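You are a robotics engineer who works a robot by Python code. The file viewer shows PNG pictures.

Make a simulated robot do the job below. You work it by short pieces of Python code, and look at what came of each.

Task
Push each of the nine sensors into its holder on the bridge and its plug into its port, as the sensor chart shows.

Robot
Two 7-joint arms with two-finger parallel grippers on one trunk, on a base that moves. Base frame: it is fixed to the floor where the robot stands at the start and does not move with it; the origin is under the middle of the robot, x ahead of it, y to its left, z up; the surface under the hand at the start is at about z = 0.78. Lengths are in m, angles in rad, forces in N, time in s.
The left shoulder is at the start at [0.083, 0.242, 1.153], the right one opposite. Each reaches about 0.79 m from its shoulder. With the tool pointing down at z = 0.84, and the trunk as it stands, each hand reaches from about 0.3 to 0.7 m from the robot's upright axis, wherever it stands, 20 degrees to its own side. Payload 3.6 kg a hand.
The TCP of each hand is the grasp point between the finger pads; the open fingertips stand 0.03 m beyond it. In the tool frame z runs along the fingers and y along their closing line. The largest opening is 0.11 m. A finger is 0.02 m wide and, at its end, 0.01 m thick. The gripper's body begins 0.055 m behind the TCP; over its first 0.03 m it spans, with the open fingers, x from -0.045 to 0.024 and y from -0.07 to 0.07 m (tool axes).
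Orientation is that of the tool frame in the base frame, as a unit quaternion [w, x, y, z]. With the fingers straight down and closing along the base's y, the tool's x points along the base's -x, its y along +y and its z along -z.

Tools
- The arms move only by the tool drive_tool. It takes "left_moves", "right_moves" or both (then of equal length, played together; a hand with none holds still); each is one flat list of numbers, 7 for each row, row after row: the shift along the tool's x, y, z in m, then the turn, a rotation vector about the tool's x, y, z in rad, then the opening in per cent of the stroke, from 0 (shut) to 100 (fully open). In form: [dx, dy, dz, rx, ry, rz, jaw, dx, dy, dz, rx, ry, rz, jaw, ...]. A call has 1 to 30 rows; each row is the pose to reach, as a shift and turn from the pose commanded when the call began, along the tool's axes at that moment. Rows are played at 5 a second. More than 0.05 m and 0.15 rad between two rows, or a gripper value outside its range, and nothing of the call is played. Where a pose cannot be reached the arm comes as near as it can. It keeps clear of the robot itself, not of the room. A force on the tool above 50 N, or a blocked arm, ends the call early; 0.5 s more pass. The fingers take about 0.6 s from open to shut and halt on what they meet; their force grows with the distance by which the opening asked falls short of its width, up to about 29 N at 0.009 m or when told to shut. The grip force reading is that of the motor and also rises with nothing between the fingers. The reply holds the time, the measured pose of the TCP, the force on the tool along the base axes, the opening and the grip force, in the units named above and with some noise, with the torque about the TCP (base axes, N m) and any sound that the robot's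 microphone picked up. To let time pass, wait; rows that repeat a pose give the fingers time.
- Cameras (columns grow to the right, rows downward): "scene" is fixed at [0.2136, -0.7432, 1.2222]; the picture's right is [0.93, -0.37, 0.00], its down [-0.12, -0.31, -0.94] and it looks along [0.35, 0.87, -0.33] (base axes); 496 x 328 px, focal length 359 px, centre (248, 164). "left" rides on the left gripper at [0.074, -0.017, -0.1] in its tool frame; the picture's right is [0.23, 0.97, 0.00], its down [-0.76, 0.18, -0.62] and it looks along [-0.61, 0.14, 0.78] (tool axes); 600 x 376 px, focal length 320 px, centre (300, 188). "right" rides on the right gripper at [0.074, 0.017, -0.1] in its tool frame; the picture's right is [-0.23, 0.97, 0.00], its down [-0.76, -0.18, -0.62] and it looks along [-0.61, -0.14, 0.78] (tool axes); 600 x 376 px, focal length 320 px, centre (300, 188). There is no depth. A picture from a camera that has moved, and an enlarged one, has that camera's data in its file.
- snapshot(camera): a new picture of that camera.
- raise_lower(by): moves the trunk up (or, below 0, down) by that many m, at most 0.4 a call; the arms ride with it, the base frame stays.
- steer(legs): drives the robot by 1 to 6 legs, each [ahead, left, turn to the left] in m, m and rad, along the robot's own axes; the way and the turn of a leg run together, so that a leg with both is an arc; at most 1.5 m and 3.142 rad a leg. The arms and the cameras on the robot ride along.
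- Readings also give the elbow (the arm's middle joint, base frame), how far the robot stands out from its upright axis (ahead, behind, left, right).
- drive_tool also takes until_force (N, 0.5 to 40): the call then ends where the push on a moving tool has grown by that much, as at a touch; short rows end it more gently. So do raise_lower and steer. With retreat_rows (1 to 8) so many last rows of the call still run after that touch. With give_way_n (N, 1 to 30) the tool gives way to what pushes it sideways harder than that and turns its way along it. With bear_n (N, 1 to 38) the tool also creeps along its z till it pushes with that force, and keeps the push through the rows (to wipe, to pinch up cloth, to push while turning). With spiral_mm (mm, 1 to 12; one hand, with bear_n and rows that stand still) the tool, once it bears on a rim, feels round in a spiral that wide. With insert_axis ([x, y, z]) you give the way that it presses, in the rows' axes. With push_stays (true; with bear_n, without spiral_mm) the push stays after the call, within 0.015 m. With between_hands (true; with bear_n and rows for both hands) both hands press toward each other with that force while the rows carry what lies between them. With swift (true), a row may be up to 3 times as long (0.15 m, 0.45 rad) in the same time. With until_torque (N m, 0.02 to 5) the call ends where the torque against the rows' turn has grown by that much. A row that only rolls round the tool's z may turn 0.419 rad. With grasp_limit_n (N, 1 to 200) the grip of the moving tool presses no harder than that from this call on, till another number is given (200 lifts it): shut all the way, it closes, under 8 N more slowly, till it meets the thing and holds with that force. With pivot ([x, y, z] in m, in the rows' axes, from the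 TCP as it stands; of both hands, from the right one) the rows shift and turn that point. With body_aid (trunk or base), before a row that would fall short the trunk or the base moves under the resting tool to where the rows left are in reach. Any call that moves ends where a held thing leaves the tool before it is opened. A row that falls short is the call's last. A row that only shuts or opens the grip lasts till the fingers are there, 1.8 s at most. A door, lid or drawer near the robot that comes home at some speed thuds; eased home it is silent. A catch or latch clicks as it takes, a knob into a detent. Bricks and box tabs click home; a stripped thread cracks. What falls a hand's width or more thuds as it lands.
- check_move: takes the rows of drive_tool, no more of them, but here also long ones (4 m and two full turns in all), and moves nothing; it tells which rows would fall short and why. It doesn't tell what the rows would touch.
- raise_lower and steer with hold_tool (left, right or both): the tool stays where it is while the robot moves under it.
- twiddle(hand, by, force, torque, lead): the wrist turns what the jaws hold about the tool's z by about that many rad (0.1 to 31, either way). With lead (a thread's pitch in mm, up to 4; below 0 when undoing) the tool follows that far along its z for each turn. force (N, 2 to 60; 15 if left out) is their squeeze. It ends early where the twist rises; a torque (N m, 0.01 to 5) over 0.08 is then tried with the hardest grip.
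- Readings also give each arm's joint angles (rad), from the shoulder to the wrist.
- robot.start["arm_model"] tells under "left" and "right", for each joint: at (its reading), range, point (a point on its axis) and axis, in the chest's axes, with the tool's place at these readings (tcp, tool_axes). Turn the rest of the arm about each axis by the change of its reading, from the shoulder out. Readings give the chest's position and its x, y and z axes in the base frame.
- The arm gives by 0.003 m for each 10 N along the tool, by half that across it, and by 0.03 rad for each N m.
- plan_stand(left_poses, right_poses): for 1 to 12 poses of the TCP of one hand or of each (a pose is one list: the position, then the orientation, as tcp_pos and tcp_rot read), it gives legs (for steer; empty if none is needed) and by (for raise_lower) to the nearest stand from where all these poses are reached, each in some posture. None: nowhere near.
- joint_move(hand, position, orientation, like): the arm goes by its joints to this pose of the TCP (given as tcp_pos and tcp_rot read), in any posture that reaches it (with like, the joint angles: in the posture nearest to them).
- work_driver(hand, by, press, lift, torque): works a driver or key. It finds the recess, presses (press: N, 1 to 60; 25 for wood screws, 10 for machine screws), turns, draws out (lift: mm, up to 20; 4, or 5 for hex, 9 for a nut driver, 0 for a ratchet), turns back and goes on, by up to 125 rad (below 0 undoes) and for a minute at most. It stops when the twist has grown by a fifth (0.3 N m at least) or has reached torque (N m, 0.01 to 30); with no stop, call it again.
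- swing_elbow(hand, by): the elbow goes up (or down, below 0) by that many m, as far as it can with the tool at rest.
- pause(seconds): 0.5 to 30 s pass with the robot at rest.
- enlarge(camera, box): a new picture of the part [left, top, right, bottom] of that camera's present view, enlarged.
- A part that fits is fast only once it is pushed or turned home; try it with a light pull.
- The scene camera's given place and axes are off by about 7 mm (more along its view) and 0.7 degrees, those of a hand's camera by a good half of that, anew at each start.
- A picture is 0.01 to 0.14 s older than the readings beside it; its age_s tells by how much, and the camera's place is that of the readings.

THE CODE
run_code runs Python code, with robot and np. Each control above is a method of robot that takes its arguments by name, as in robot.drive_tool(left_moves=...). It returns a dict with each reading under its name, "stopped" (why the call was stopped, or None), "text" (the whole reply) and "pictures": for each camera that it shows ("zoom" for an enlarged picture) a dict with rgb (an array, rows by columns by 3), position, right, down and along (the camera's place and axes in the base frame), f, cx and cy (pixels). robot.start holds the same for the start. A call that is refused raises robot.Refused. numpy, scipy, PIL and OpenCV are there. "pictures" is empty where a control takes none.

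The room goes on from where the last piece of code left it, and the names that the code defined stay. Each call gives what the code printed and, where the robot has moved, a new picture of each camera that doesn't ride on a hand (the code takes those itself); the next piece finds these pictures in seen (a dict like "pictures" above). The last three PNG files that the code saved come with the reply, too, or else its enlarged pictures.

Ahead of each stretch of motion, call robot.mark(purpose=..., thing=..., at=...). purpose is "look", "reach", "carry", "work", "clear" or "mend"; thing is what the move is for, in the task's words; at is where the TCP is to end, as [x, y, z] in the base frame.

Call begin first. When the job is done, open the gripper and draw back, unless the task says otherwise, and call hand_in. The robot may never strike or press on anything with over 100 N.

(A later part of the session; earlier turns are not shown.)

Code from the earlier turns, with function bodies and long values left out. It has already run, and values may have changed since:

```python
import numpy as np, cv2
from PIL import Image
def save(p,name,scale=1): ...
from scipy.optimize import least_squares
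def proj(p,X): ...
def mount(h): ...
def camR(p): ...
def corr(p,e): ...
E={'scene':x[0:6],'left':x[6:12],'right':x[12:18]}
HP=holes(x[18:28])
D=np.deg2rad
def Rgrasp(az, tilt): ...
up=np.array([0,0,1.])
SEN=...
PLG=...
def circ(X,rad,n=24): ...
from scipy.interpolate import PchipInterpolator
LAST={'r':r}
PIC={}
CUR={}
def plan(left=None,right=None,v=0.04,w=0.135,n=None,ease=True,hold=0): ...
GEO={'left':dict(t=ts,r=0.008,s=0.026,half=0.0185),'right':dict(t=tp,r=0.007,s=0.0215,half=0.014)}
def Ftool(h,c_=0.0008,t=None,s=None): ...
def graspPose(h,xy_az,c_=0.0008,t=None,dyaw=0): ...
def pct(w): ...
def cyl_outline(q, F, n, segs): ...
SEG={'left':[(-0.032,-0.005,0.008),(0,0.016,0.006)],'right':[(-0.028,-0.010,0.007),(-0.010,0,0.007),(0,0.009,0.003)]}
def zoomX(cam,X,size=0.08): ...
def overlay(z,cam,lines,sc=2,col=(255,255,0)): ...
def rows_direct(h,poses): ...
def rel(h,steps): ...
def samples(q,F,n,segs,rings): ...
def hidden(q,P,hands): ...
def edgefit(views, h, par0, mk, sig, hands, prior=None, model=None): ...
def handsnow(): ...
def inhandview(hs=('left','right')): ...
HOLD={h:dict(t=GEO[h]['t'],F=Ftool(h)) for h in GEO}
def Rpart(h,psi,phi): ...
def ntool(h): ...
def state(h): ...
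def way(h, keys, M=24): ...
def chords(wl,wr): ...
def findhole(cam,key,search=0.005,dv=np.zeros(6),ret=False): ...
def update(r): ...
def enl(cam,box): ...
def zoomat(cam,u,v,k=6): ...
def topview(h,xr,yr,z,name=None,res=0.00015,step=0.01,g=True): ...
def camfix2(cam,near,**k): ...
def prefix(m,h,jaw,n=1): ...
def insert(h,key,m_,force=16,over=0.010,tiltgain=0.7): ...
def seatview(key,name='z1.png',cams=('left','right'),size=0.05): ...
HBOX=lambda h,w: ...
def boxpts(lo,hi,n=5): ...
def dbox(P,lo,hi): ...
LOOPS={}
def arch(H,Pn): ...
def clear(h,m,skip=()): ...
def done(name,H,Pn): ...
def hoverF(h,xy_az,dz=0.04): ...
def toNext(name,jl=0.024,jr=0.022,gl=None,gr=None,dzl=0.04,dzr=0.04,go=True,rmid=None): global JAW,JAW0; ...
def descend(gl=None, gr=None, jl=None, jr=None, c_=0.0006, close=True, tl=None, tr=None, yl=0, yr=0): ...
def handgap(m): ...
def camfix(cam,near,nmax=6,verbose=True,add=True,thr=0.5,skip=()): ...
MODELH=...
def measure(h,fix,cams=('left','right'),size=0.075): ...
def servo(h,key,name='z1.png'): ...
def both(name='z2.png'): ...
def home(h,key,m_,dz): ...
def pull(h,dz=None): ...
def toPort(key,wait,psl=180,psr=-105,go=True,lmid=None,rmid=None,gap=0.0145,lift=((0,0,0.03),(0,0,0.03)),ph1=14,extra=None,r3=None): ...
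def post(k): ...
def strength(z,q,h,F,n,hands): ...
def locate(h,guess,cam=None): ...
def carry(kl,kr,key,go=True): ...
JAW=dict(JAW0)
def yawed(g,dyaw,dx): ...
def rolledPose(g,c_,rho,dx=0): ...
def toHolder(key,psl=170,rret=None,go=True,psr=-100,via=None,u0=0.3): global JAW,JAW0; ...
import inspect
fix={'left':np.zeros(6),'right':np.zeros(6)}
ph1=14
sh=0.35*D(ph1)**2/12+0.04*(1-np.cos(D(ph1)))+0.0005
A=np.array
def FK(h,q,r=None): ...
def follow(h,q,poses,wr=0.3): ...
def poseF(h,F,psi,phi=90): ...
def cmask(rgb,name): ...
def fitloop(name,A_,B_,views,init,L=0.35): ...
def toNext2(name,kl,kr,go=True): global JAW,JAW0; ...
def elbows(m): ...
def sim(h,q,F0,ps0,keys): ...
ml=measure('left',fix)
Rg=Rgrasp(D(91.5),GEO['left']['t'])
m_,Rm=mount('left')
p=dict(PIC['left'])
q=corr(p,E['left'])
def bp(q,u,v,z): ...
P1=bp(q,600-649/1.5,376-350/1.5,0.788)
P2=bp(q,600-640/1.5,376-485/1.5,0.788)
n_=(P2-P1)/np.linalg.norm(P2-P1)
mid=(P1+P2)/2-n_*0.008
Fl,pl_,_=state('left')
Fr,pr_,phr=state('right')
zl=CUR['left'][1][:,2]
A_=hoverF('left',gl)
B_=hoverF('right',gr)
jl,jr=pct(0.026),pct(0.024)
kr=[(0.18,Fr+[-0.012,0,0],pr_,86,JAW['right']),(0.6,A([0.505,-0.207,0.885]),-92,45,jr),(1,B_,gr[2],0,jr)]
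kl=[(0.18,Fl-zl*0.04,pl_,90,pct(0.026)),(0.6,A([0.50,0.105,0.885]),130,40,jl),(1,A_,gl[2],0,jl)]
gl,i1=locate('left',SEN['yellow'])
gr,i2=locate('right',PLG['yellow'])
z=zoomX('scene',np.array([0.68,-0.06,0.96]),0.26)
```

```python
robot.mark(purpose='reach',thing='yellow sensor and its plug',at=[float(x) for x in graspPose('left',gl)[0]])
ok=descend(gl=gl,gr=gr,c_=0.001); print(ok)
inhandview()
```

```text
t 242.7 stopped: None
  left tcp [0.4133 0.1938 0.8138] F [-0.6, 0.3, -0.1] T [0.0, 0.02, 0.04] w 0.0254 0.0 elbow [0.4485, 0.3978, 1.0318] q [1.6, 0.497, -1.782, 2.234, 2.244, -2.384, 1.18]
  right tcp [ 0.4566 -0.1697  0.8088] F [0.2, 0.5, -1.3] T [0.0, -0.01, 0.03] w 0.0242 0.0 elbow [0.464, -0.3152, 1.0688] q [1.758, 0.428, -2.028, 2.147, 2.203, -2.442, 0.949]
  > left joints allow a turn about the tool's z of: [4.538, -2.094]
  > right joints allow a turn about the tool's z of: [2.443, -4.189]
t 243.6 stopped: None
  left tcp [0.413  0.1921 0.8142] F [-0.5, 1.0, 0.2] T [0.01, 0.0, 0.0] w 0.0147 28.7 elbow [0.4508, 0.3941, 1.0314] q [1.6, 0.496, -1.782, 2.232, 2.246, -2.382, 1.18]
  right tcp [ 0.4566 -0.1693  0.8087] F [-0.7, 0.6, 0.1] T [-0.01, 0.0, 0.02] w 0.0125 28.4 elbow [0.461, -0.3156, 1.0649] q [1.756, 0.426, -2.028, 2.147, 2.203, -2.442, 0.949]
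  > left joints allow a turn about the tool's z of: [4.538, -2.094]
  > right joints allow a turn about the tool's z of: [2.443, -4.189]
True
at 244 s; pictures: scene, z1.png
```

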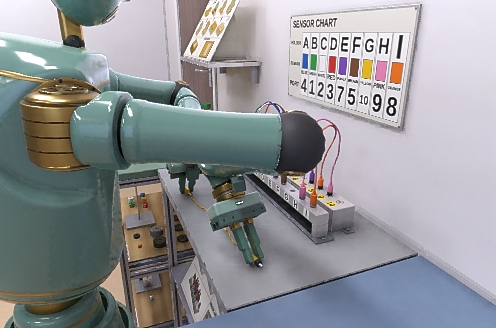

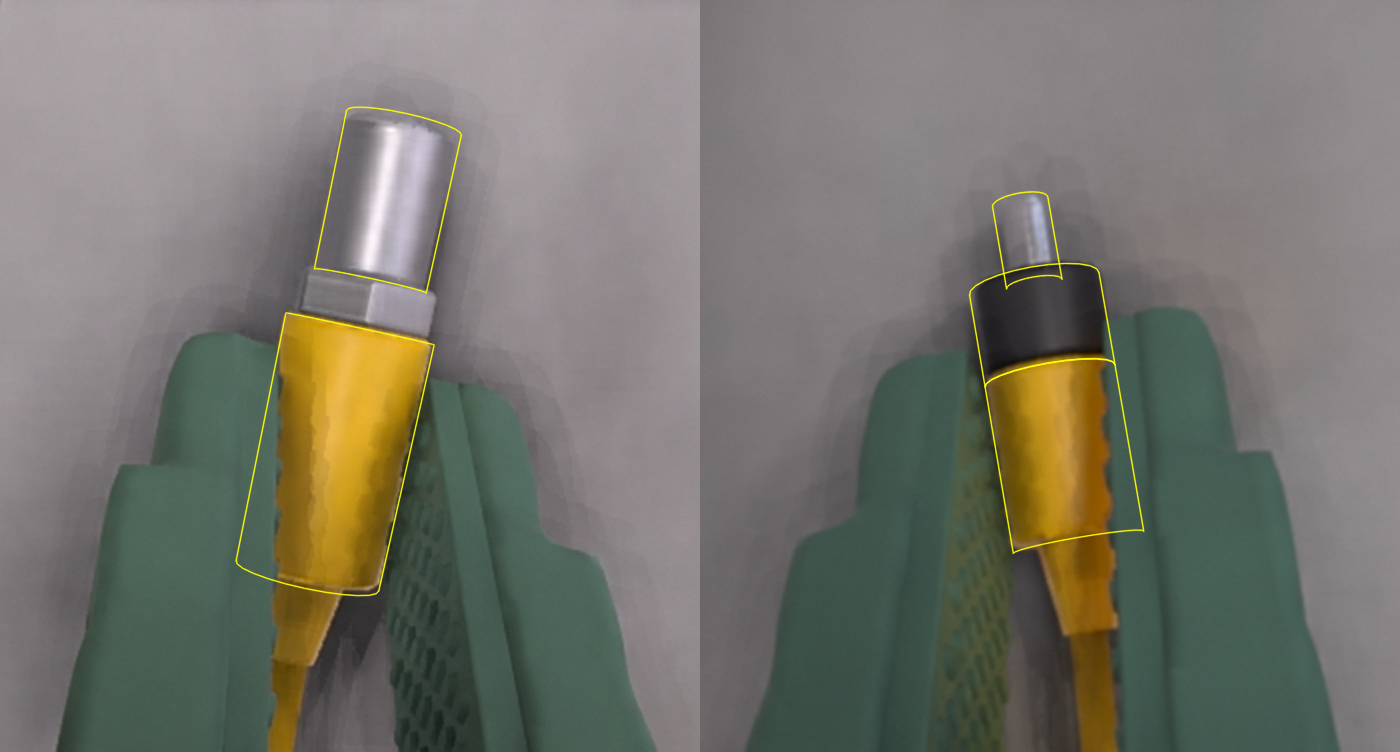

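```python
Cp=np.array([[0.636,-0.070,0.884],[0.634,-0.068,0.92],[0.632,-0.062,0.96],[0.640,-0.062,1.0],[0.66,-0.07,1.03],[0.685,-0.085,1.033],[0.712,-0.10,1.01],[0.722,-0.10,0.975],[0.719,-0.088,0.935],[0.714,-0.075,0.90],[0.713,-0.073,0.876]])
LOOPS['pink']=PchipInterpolator(np.arange(len(Cp)),Cp)(np.linspace(0,len(Cp)-1,60))
Fl,pl_,_=state('left'); Fr,pr_,_=state('right'); ax=(Fl-Fr)/np.linalg.norm(Fl-Fr)
T=HP[10]+[0,0,0.015]
kl=[(0.15,Fl-ax*sh+[0.004,0,0.03],pl_,ph1,0),(0.45,A([0.50,0.105,0.89]),pl_+30,62,0),(0.69,A([0.565,0.0,0.938]),154,90,0),(0.86,A([0.586,-0.03,0.936]),164,90,0),(1,A([0.592,-0.037,0.928]),166,90,0)]
kr=[(0.15,Fr+ax*sh+[0.004,0,0.03],pr_,ph1,0),(0.45,A([0.55,-0.205,0.90]),-85,62,0),(0.69,A([0.655,-0.205,0.93]),-95,90,0),(0.86,A([0.710,-0.16,0.898]),-96,90,0),(0.96,T+[0,-0.007,0.009],-96,90,0),(1,T,-96,90,0)]
carry(kl,kr,10,go=False)
elbows(plan(left=way('left',kl),right=way('right',kr)))
```

```text
[[0.042 0.125 0.167 0.25  0.333 0.417 0.458 0.542 0.625 0.69  0.75  0.833 0.875 0.958]
 [0.346 0.343 0.342 0.329 0.308 0.286 0.277 0.256 0.236 0.224 0.211 0.191 0.181 0.166]
 [0.35  0.348 0.345 0.336 0.318 0.295 0.283 0.256 0.231 0.223 0.223 0.223 0.223 0.223]
 [0.183 0.233 0.266 0.341 0.422 0.486 0.507 0.539 0.54  0.525 0.503 0.469 0.453 0.423]]
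21 rows; every row is in reach
 clear left {'loop pink': (35, 't2', 21)}
 clear right {'module': (21, 't1', 21), 'wall': (22, 'body', 21), 'loop pink': (33, 't1', 21), 'post 9': (27, 't1', 21)}
 hand gap mm [ 32  50  97 151 203 249 273 280 284 285 270 255 241 226 212 197 178 159 143 121 113]
 left wrist-shoulder min 0.26557507754025833
  left elbow lowest [0.4   0.272 0.885] end [0.399 0.256 0.885] forearm axis to loops 0.219
  right elbow lowest [ 0.419 -0.366  0.988] end [ 0.419 -0.366  0.988] forearm axis to loops 0.184
at 244 s; pictures: scene
```

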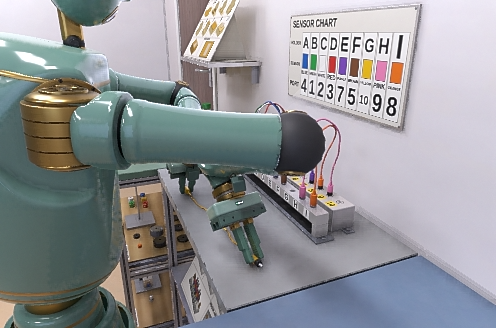

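```python
r=carry(kl,kr,10)
mr=servo('right',10); both()
z=zoomX('scene',np.array([0.66,-0.05,0.96]),0.3); save(z,'z3.png',2)
```

```text
[[0.042 0.125 0.167 0.25  0.333 0.417 0.458 0.542 0.625 0.69  0.75  0.833 0.875 0.958]
 [0.346 0.343 0.342 0.329 0.308 0.286 0.277 0.256 0.236 0.224 0.211 0.191 0.181 0.166]
 [0.35  0.348 0.345 0.336 0.318 0.295 0.283 0.256 0.231 0.223 0.223 0.223 0.223 0.223]
 [0.183 0.233 0.266 0.341 0.422 0.486 0.507 0.539 0.54  0.525 0.503 0.469 0.453 0.423]]
21 rows; every row is in reach
 clear left {'loop pink': (35, 't2', 21)}
 clear right {'module': (21, 't1', 21), 'wall': (22, 'body', 21), 'loop pink': (33, 't1', 21), 'post 9': (27, 't1', 21)}
 hand gap mm [ 32  50  97 151 203 249 273 280 284 285 270 255 241 226 212 197 178 159 143 121 113]
 left wrist-shoulder min 0.26557507754025833
t 248.4 stopped: None
  left tcp [ 0.5693 -0.0298  0.9571] F [-0.1, 0.6, -0.7] T [0.01, 0.0, -0.01] w 0.0146 29.0 elbow [0.3941, 0.2568, 0.8802] q [1.005, 0.024, -1.119, 2.08, 0.513, -2.087, 1.627]
  right tcp [ 0.7113 -0.1375  0.889 ] F [0.0, -0.4, 0.0] T [-0.01, 0.01, 0.0] w 0.0125 29.4 elbow [0.418, -0.3626, 0.9852] q [1.319, 0.583, -0.894, 1.133, 2.279, -1.569, -0.682]
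  > left joints allow a turn about the tool's z of: [6.109, -1.396]
  > right joints allow a turn about the tool's z of: [4.014, -2.443]
camfix left none {}
camfix right shift mm [ 0.67 -0.01  0.37] rot [-0.2 -0.2 -0.1] {10: 0.66} res px 0.01
measure right ['left', 'right'] dF(tool) mm [ 0.38  0.2  -0.58] tilt deg [0.98 3.57] (81, 115)
tip - hole mm [0.86 0.17 9.39] lean deg [-3.08  1.35]
at 248 s; pictures: scene, z1.png, z2.png, z3.png
```

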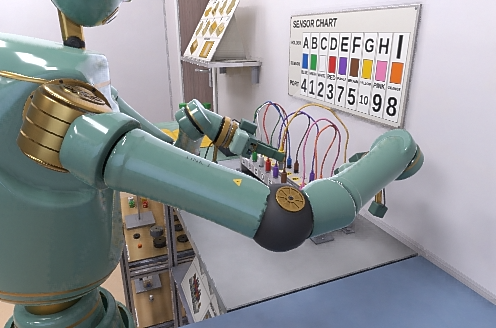

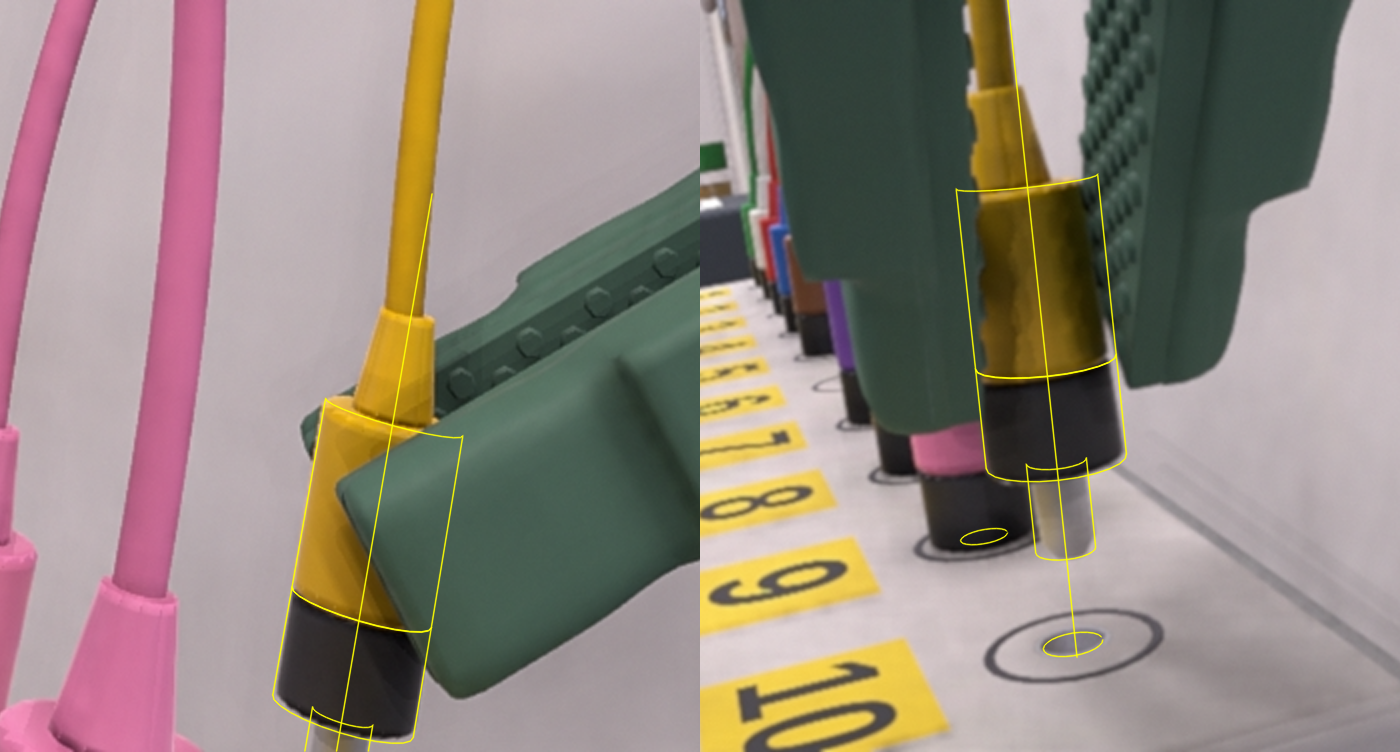

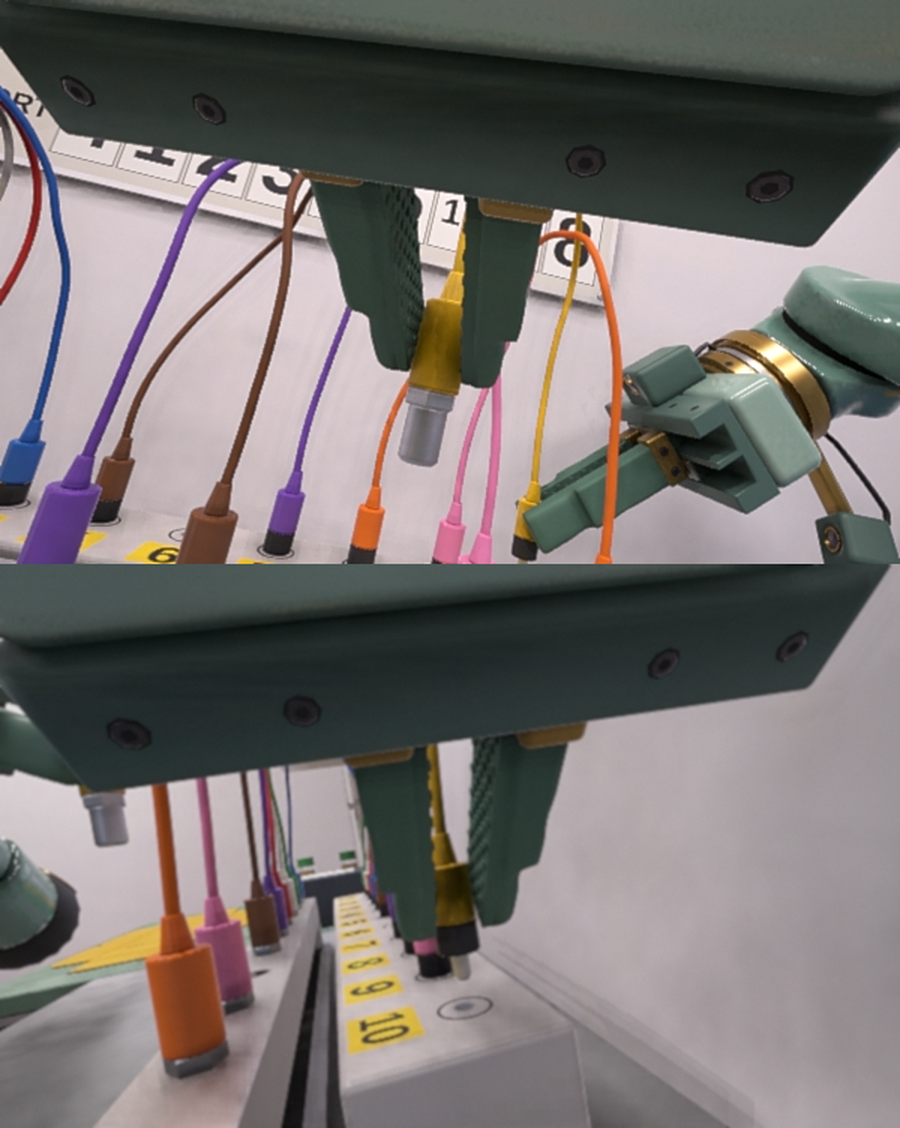

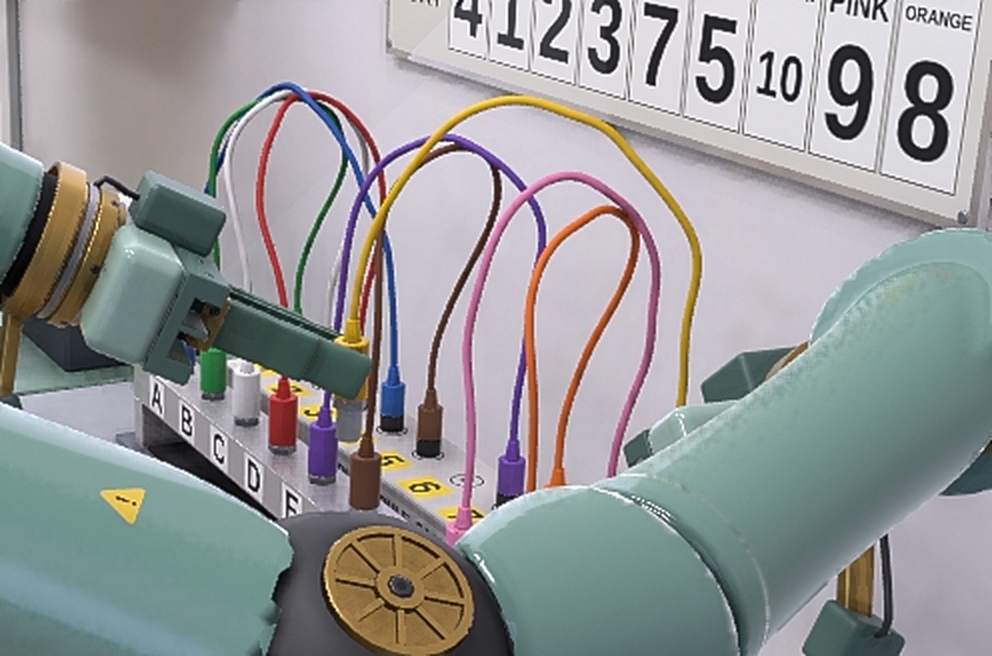

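```python
print(MODELH)
ims=[]
for k in(5,7,8,9):
    z=zoomX('left',HP[k]+[0,0,0.018],0.06); q=corr(z,E['left'])
    ims.append(overlay(z,'left',cyl_outline(q,HP[k],-up,SEG['right'][:2])+[proj(q,circ(HP[k],0.0084))])[::-1,::-1][:,400:800])
Image.fromarray(np.hstack(ims)).save('z1.png')
```

```text
{'left': {'segs': [(-0.0315, -0.005, 0.0079), (0.001, 0.0145, 0.0059), (-0.0365, -0.0335, 0.004), (-0.0415, -0.0385, 0.0033)], 'rings': [(-0.005, 0.0077), (-0.0317, 0.0077)]}, 'right': {'segs': [(-0.028, -0.01, 0.0069), (-0.01, 0, 0.0066), (0.0, 0.0075, 0.00285), (-0.0325, -0.0295, 0.0039), (-0.0375, -0.0345, 0.0032)], 'rings': [(-0.01, 0.0068), (0, 0.0064), (-0.028, 0.0068)]}}
at 248 s; pictures: z1.png
```

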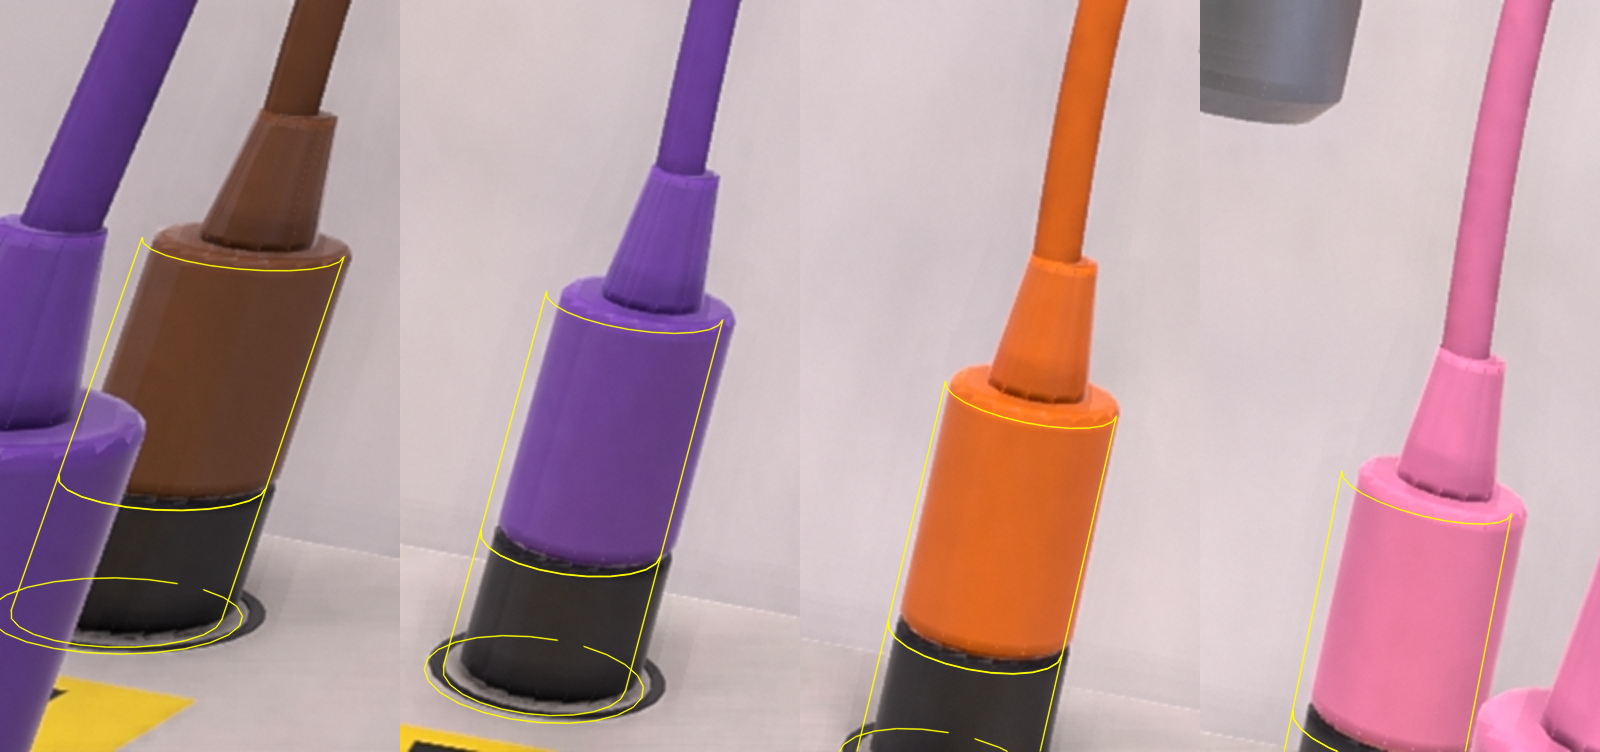

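```python
def camfix_parts(cam,keys,skipfit=False):
    p=PIC[cam]; X=[];U=[]; ims=[]
    for k in keys:
        h='left' if isinstance(k,str) else 'right'
        z=zoomX(cam,HP[k]+[0,0,0.018],0.06); q=corr(z,E[cam]); d=HP[k]-q['position']; lat=np.cross(up,d); lat/=np.linalg.norm(lat)
        mk=lambda p_:(HP[k]+lat*p_[0]+up*p_[1],-(up+lat*p_[2])/np.linalg.norm(up+lat*p_[2]))
        M=MODELH[h]; M={'segs':[s for s in M['segs'] if s[1]<=0],'rings':M['rings']}
        par,sc=edgefit([(z,q)],h,[0,0,0],mk,(1.2,0.7,0.4,0.25,0.2),handsnow(),prior=np.array([0.003,0.003,0.02]),model=M)
        F,n=mk(par); print(k,'lat, up mm',(par[:2]*1000).round(2),'tilt',np.degrees(par[2]).round(2),sc)
        ims.append(overlay(z,cam,cyl_outline(q,F,n,[s for s in SEG[h] if s[1]<=0]))[::-1,::-1][:,400:800])
        X.append(HP[k]+up*0.005); U.append(proj(corr(p,E[cam]),F-n*0.005))
    res=lambda dv:np.r_[((proj(corr(p,E[cam]+dv),np.array(X))-np.array(U))/0.3).ravel(),dv/([0.0010]*3+[0.0015]*3)]
    s=least_squares(res,np.zeros(6),x_scale=1e-3,loss='soft_l1',f_scale=2); print('shift',(camR(p)@s.x[:3]*1000).round(2),'rot',(s.x[3:]*1000).round(1),'res px',(s.fun[:-6]*0.3).round(2))
    return s.x,np.hstack(ims)
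fix['left'],im=camfix_parts('left',[7,8,9]); Image.fromarray(im).save('z2.png')
src=inspect.getsource(measure).replace('def measure(','def measure2(').replace('0.012,0.002]','0.012,0.0003]'); exec(src)
mr=measure2('right',fix); Image.fromarray(mr['im']).save('z1.png')
print(((mr['F']+mr['n']*0.009-HP[10])*1000).round(2),np.degrees(mr['n'][:2]).round(2))
```

```text
7 lat, up mm [-0.93  0.77] tilt -0.35 (64, 106)
8 lat, up mm [-0.6   1.11] tilt 0.46 (67, 92)
9 lat, up mm [-0.69  1.6 ] tilt -1.55 (47, 71)
shift [-0.25  0.65 -0.86] rot [ 0.7 -0.1  1.3] res px [ 0.09  0.41 -0.29 -0.01  0.25 -0.49]
measure right ['left', 'right'] dF(tool) mm [0.7  0.36 0.07] tilt deg [-1.17  0.  ] (88, 132)
[1.26 0.08 8.72] [ 0.25 -1.15]
at 248 s; pictures: z2.png, z1.png
```

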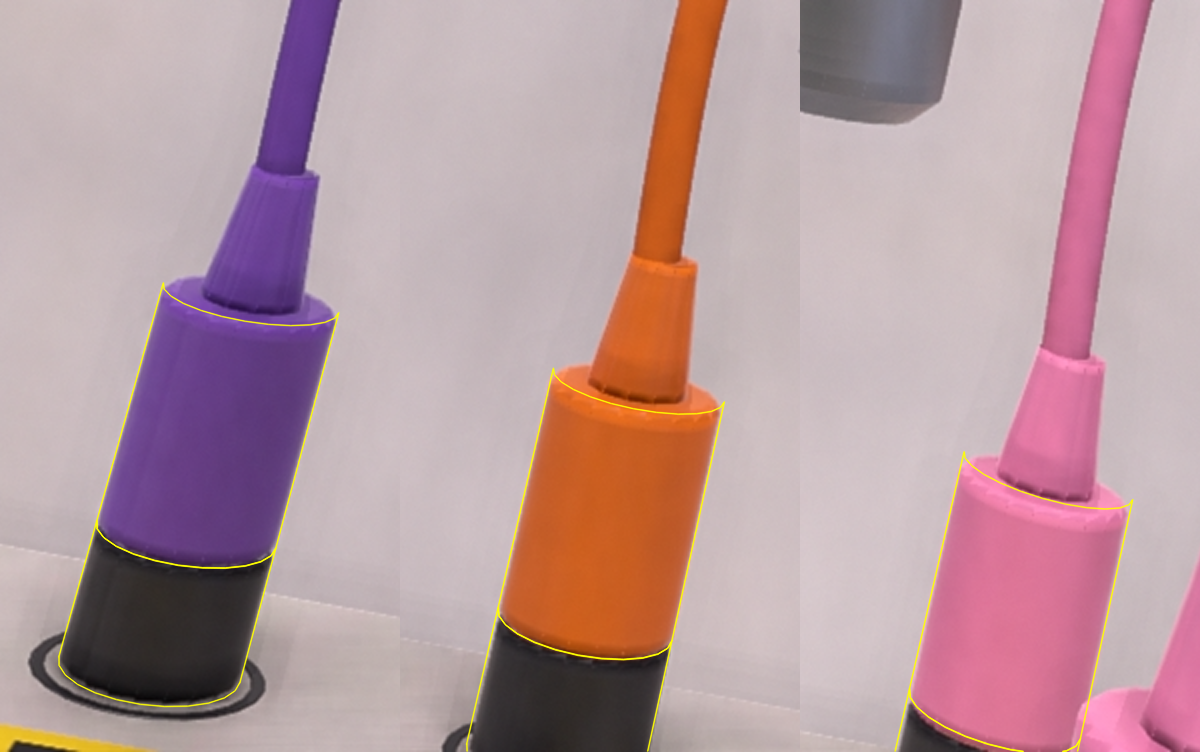

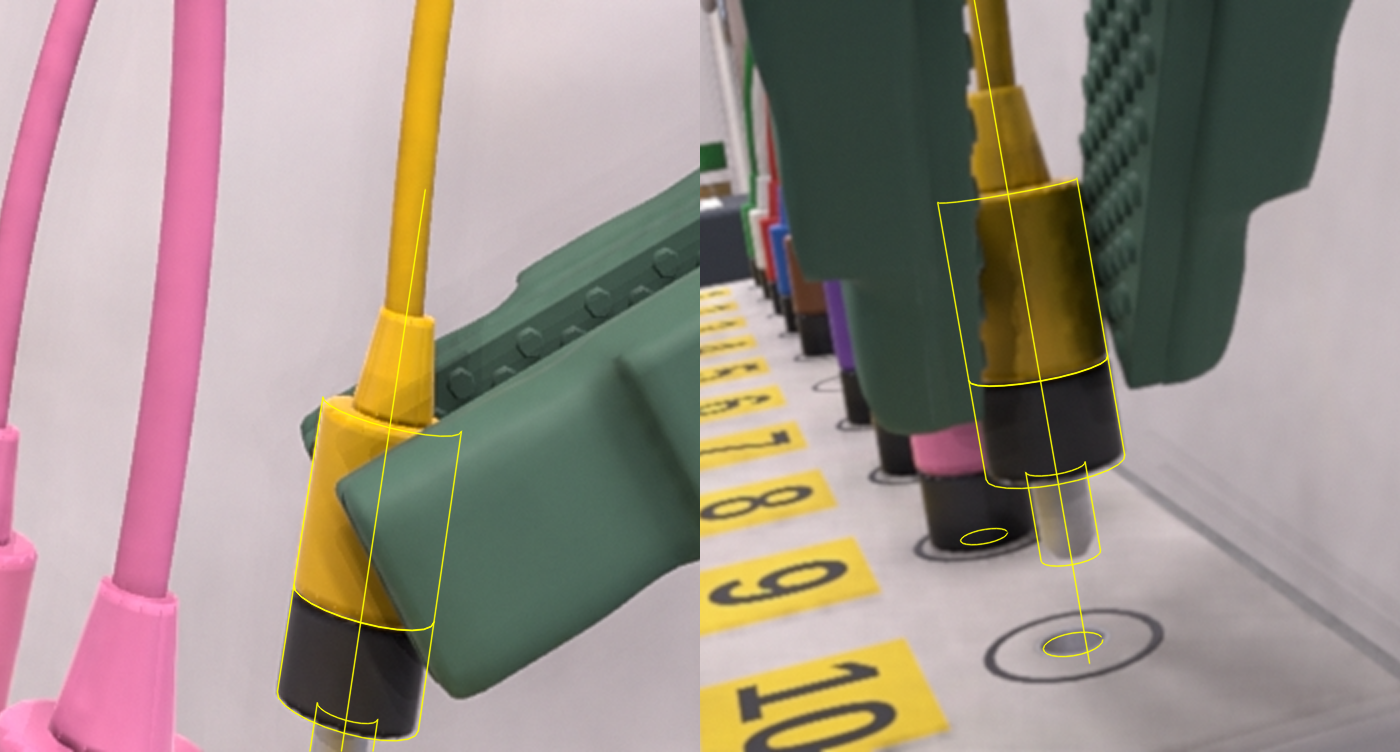

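```python
m1=measure2('right',fix,cams=('left',),size=0.05); Image.fromarray(m1['im']).save('z1.png')
tip1=m1['F']+m1['n']*0.009; tip0=mr['F']+mr['n']*0.009
print(((tip1-HP[10])*1000).round(2),np.degrees(m1['n'][:2]).round(2))
d=HP[10]-PIC['left']['position']; lat=np.cross(up,d); lat/=np.linalg.norm(lat); print('lateral (left view) old/new',(tip0-HP[10])@lat*1000,(tip1-HP[10])@lat*1000)
```

```text
measure right ['left'] dF(tool) mm [0.13 1.91 0.14] tilt deg [-1.11  0.  ] (55, 78)
[-0.24  0.67  9.1 ] [ 0.26 -1.09]
lateral (left view) old/new 0.5176454941368832 0.5412618922678211
at 248 s; pictures: z1.png
```

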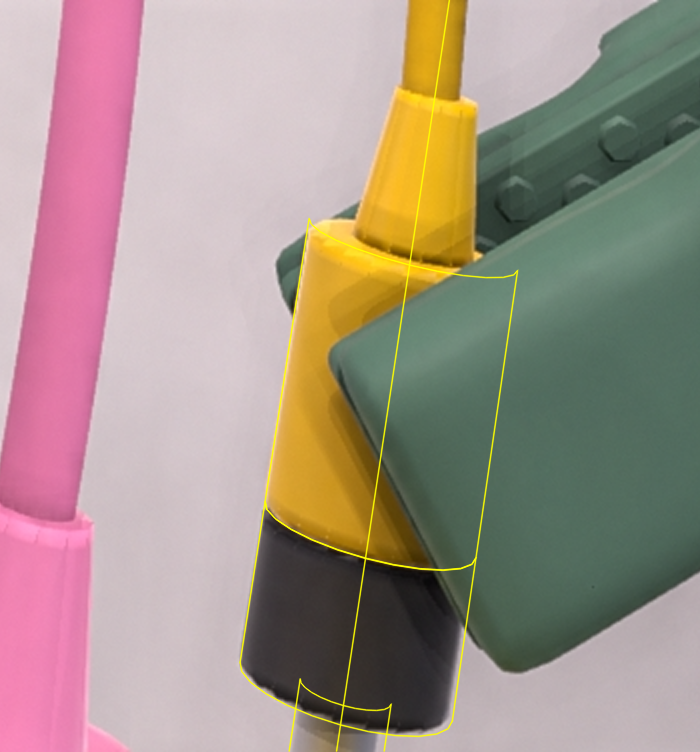

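```python
mr['F']=mr['F']+[0,0.0002,0]
r=home('right',10,mr,None)
```

```text
t 251.1 stopped: stopped in row 11 (right hand): the force on the tool changed by as much as was asked; the commanded pose now lies on the row's line, as far along as the tool got
  left tcp [ 0.5688 -0.0296  0.9576] F [-0.1, -0.1, -0.7] T [-0.01, 0.02, -0.02] w 0.0146 29.3 elbow [0.3941, 0.2568, 0.8802] q [1.005, 0.024, -1.117, 2.082, 0.515, -2.089, 1.627]
  right tcp [ 0.7102 -0.1389  0.8706] F [-1.4, 0.3, 3.1] T [0.03, 0.03, 0.0] w 0.0125 29.4 elbow [0.4145, -0.3639, 0.9752] q [1.276, 0.574, -0.871, 1.108, 2.278, -1.55, -0.738]
  > right joints allow a turn about the tool's z of: [4.014, -2.443]
  > heard: snap
  > stopped in row 11 (right hand): the force on the tool changed by as much as was asked; the commanded pose now lies on the row's line, as far along as the tool got
went 18.4 of 17.7 mm
t 252.4 stopped: stopped in row 4 (right hand): the force on the tool changed by as much as was asked; the commanded pose now lies on the row's line, as far along as the tool got
  left tcp [ 0.5694 -0.0299  0.9573] F [-0.3, 0.2, -0.9] T [0.03, -0.01, 0.0] w 0.0146 29.2 elbow [0.3941, 0.2568, 0.8802] q [1.005, 0.024, -1.119, 2.082, 0.515, -2.089, 1.627]
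  right tcp [ 0.7109 -0.1387  0.871 ] F [0.6, -0.5, -2.6] T [-0.08, 0.04, -0.02] w 0.0125 29.0 elbow [0.4198, -0.3575, 0.9759] q [1.285, 0.571, -0.878, 1.108, 2.272, -1.559, -0.723]
  > right joints allow a turn about the tool's z of: [4.014, -2.443]
  > stopped in row 4 (right hand): the force on the tool changed by as much as was asked; the commanded pose now lies on the row's line, as far along as the tool got
pull: rose 0.4 mm held
at 252 s; pictures: scene, z1.png, z2.png
```

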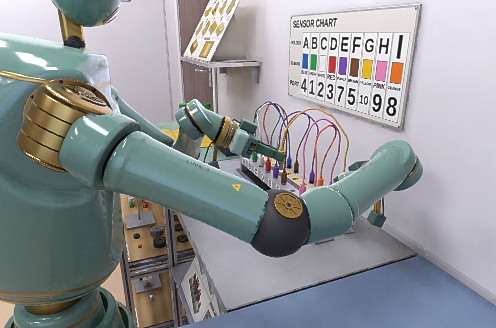

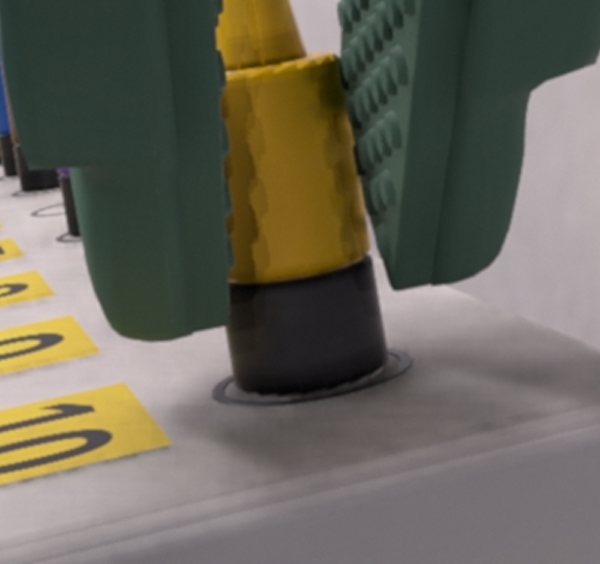

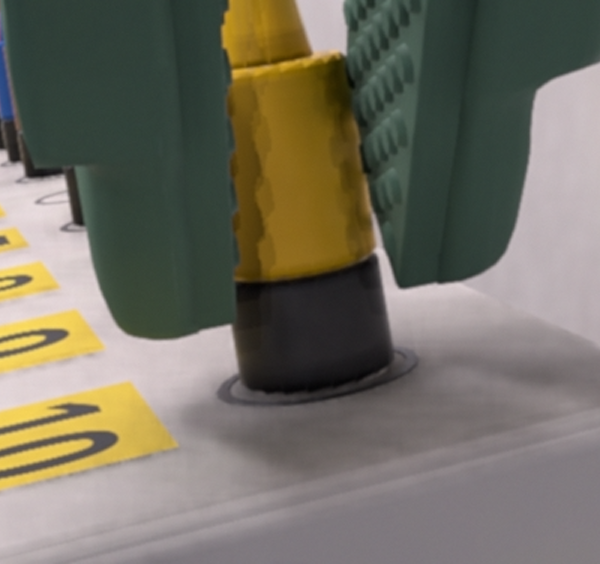

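```python
post(10)
toHolder('G',psl=164,u0=0.3,rret=[0.565,-0.195,0.915],psr=-107,go=False)
b=follow('left',LAST['r']['left_joint angles'],[poseF('left',HP['G']+[0,0,0.02],164),poseF('left',HP['G'],164)]); print(b[-1][1][3])
```

```text
10 rows; every row is in reach
 clear left {'bridge': (30, 't1', 10), 'loop brown': (23, 'f1', 10), 'loop pink': (27, 't2', 10), 'post F': (20, 't1', 8), 'post H': (23, 't2', 10)}
 clear right {'bridge': (37, 'f1', 1), 'module': (6, 't2', 1), 'wall': (21, 'body', 1), 'loop pink': (38, 't1', 1), 'post 9': (28, 't1', 1), 'post 10': (3, 't1', 1)}
 hand gap mm [118 118 127 141 137 135 138 127 125 125]
[0.3978 0.3087 0.8841]
at 252 s; pictures: scene
```

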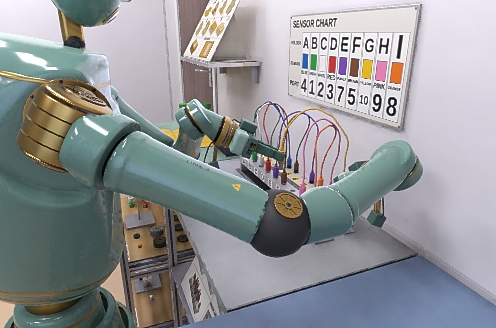

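```python
r=toHolder('G',psl=164,u0=0.3,rret=[0.565,-0.195,0.915],psr=-107)
ml=servo('left','G'); both()
```

```text
10 rows; every row is in reach
 clear left {'bridge': (30, 't1', 10), 'loop brown': (23, 'f1', 10), 'loop pink': (27, 't2', 10), 'post F': (20, 't1', 8), 'post H': (23, 't2', 10)}
 clear right {'bridge': (37, 'f1', 1), 'module': (6, 't2', 1), 'wall': (21, 'body', 1), 'loop pink': (38, 't1', 1), 'post 9': (28, 't1', 1), 'post 10': (3, 't1', 1)}
 hand gap mm [118 118 127 141 137 135 138 127 125 125]
t 254.9 stopped: None
  left tcp [ 0.6112 -0.0164  0.8954] F [-0.1, 0.1, 1.0] T [0.03, 0.01, -0.01] w 0.0146 28.7 elbow [0.4006, 0.3021, 0.8862] q [1.051, 0.185, -1.225, 1.944, 0.386, -1.717, 1.599]
  right tcp [ 0.5577 -0.217   0.9474] F [-0.4, -0.4, -0.4] T [0.0, 0.04, 0.03] w 0.0208 0.2 elbow [0.2651, -0.5019, 1.0246] q [1.004, 1.248, -0.703, 1.993, 2.299, -1.237, -0.417]
  > left joints allow a turn about the tool's z of: [6.109, -1.92]
  > right joints allow a turn about the tool's z of: [3.491, -3.491]
camfix left shift mm [ 0.05  1.12 -0.63] rot [0.1 0.3 0.1] {'G': 0.92} res px 0.02
camfix right shift mm [-0.07 -0.09 -0.34] rot [ 0.3 -0.  -0. ] {'G': 0.91} res px 0.01
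measure left ['left', 'right'] dF(tool) mm [-0.47  0.17  1.67] tilt deg [-0.2   0.71] (94, 132)
tip - hole mm [0.32 0.6  6.8 ] lean deg [0.06 0.93]
at 255 s; pictures: scene, z1.png, z2.png
```

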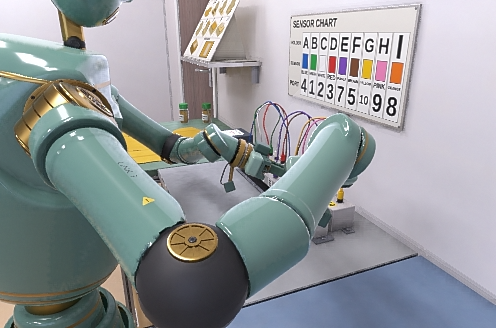

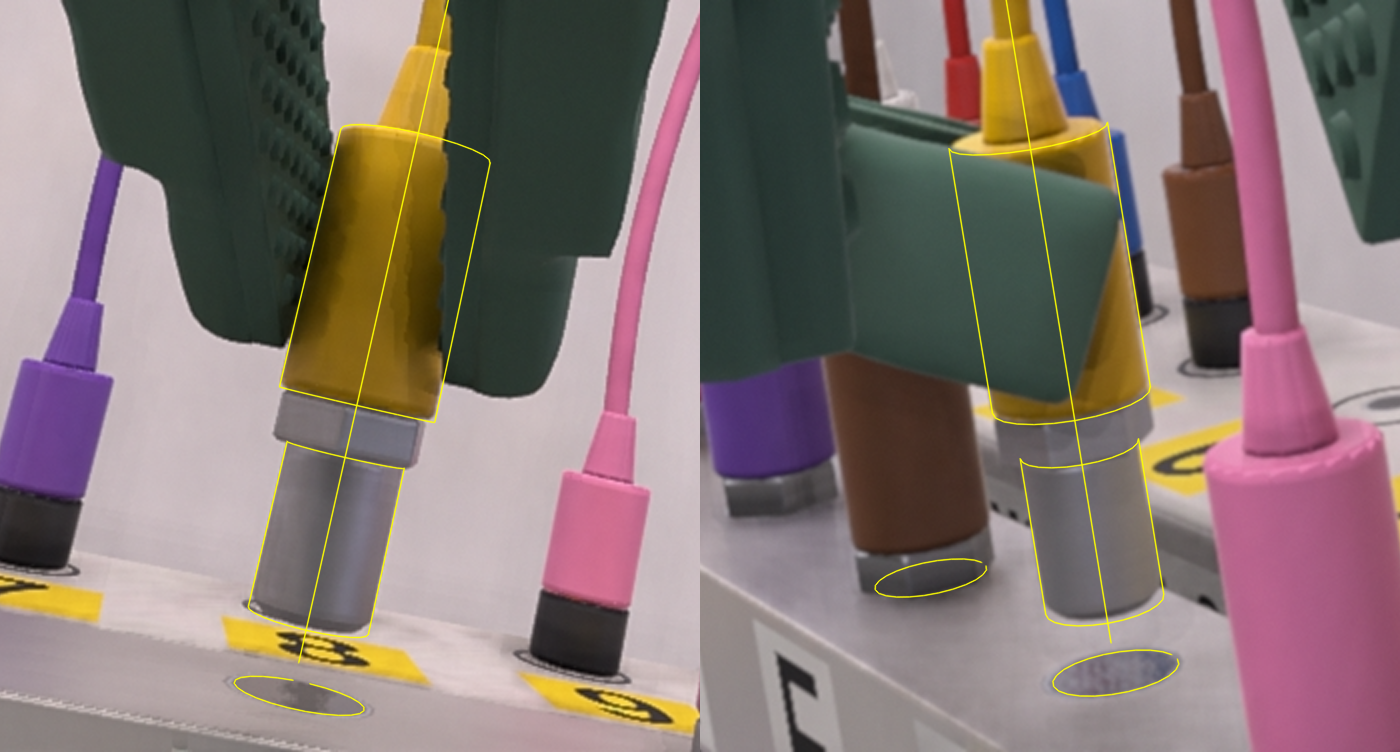

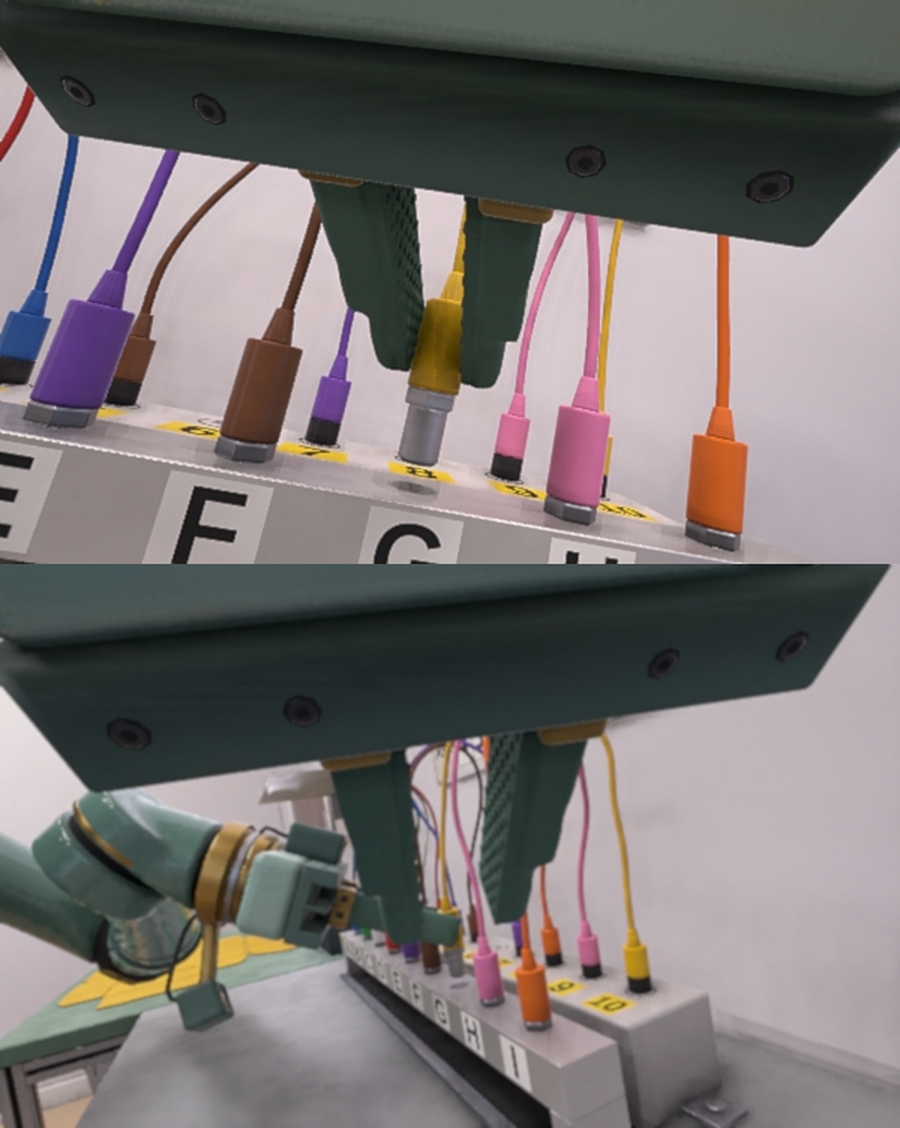

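```python
r=home('left','G',ml,None)
```

```text
t 257.9 stopped: stopped in row 13 (left hand): the force on the tool changed by as much as was asked; the commanded pose now lies on the row's line, as far along as the tool got
  left tcp [ 0.6109 -0.016   0.8724] F [-1.5, -1.4, 2.7] T [-0.01, 0.02, -0.02] w 0.0146 28.8 elbow [0.3935, 0.3101, 0.8816] q [1.026, 0.208, -1.267, 1.913, 0.309, -1.63, 1.621]
  right tcp [ 0.5575 -0.217   0.9477] F [0.4, -1.0, -0.5] T [0.0, 0.01, -0.01] w 0.0208 0.2 elbow [0.2651, -0.5019, 1.0246] q [1.004, 1.246, -0.705, 1.99, 2.299, -1.237, -0.419]
  > left joints allow a turn about the tool's z of: [5.934, -1.92]
  > heard: snap
  > stopped in row 13 (left hand): the force on the tool changed by as much as was asked; the commanded pose now lies on the row's line, as far along as the tool got
went 23.0 of 22.8 mm
t 259.3 stopped: stopped in row 4 (left hand): the force on the tool changed by as much as was asked; the commanded pose now lies on the row's line, as far along as the tool got
  left tcp [ 0.6108 -0.0158  0.8728] F [-0.2, -1.4, -0.7] T [-0.07, -0.03, -0.01] w 0.0146 29.3 elbow [0.3935, 0.3101, 0.8816] q [1.025, 0.208, -1.26, 1.916, 0.319, -1.632, 1.616]
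  right tcp [ 0.5588 -0.2176  0.9471] F [-0.3, -0.3, -0.5] T [0.0, 0.03, 0.0] w 0.0208 0.2 elbow [0.2651, -0.5019, 1.0246] q [1.002, 1.246, -0.705, 1.99, 2.299, -1.237, -0.419]
  > left joints allow a turn about the tool's z of: [5.934, -1.92]
  > stopped in row 4 (left hand): the force on the tool changed by as much as was asked; the commanded pose now lies on the row's line, as far along as the tool got
pull: rose 0.4 mm held
at 259 s; pictures: scene, z1.png, z2.png
```

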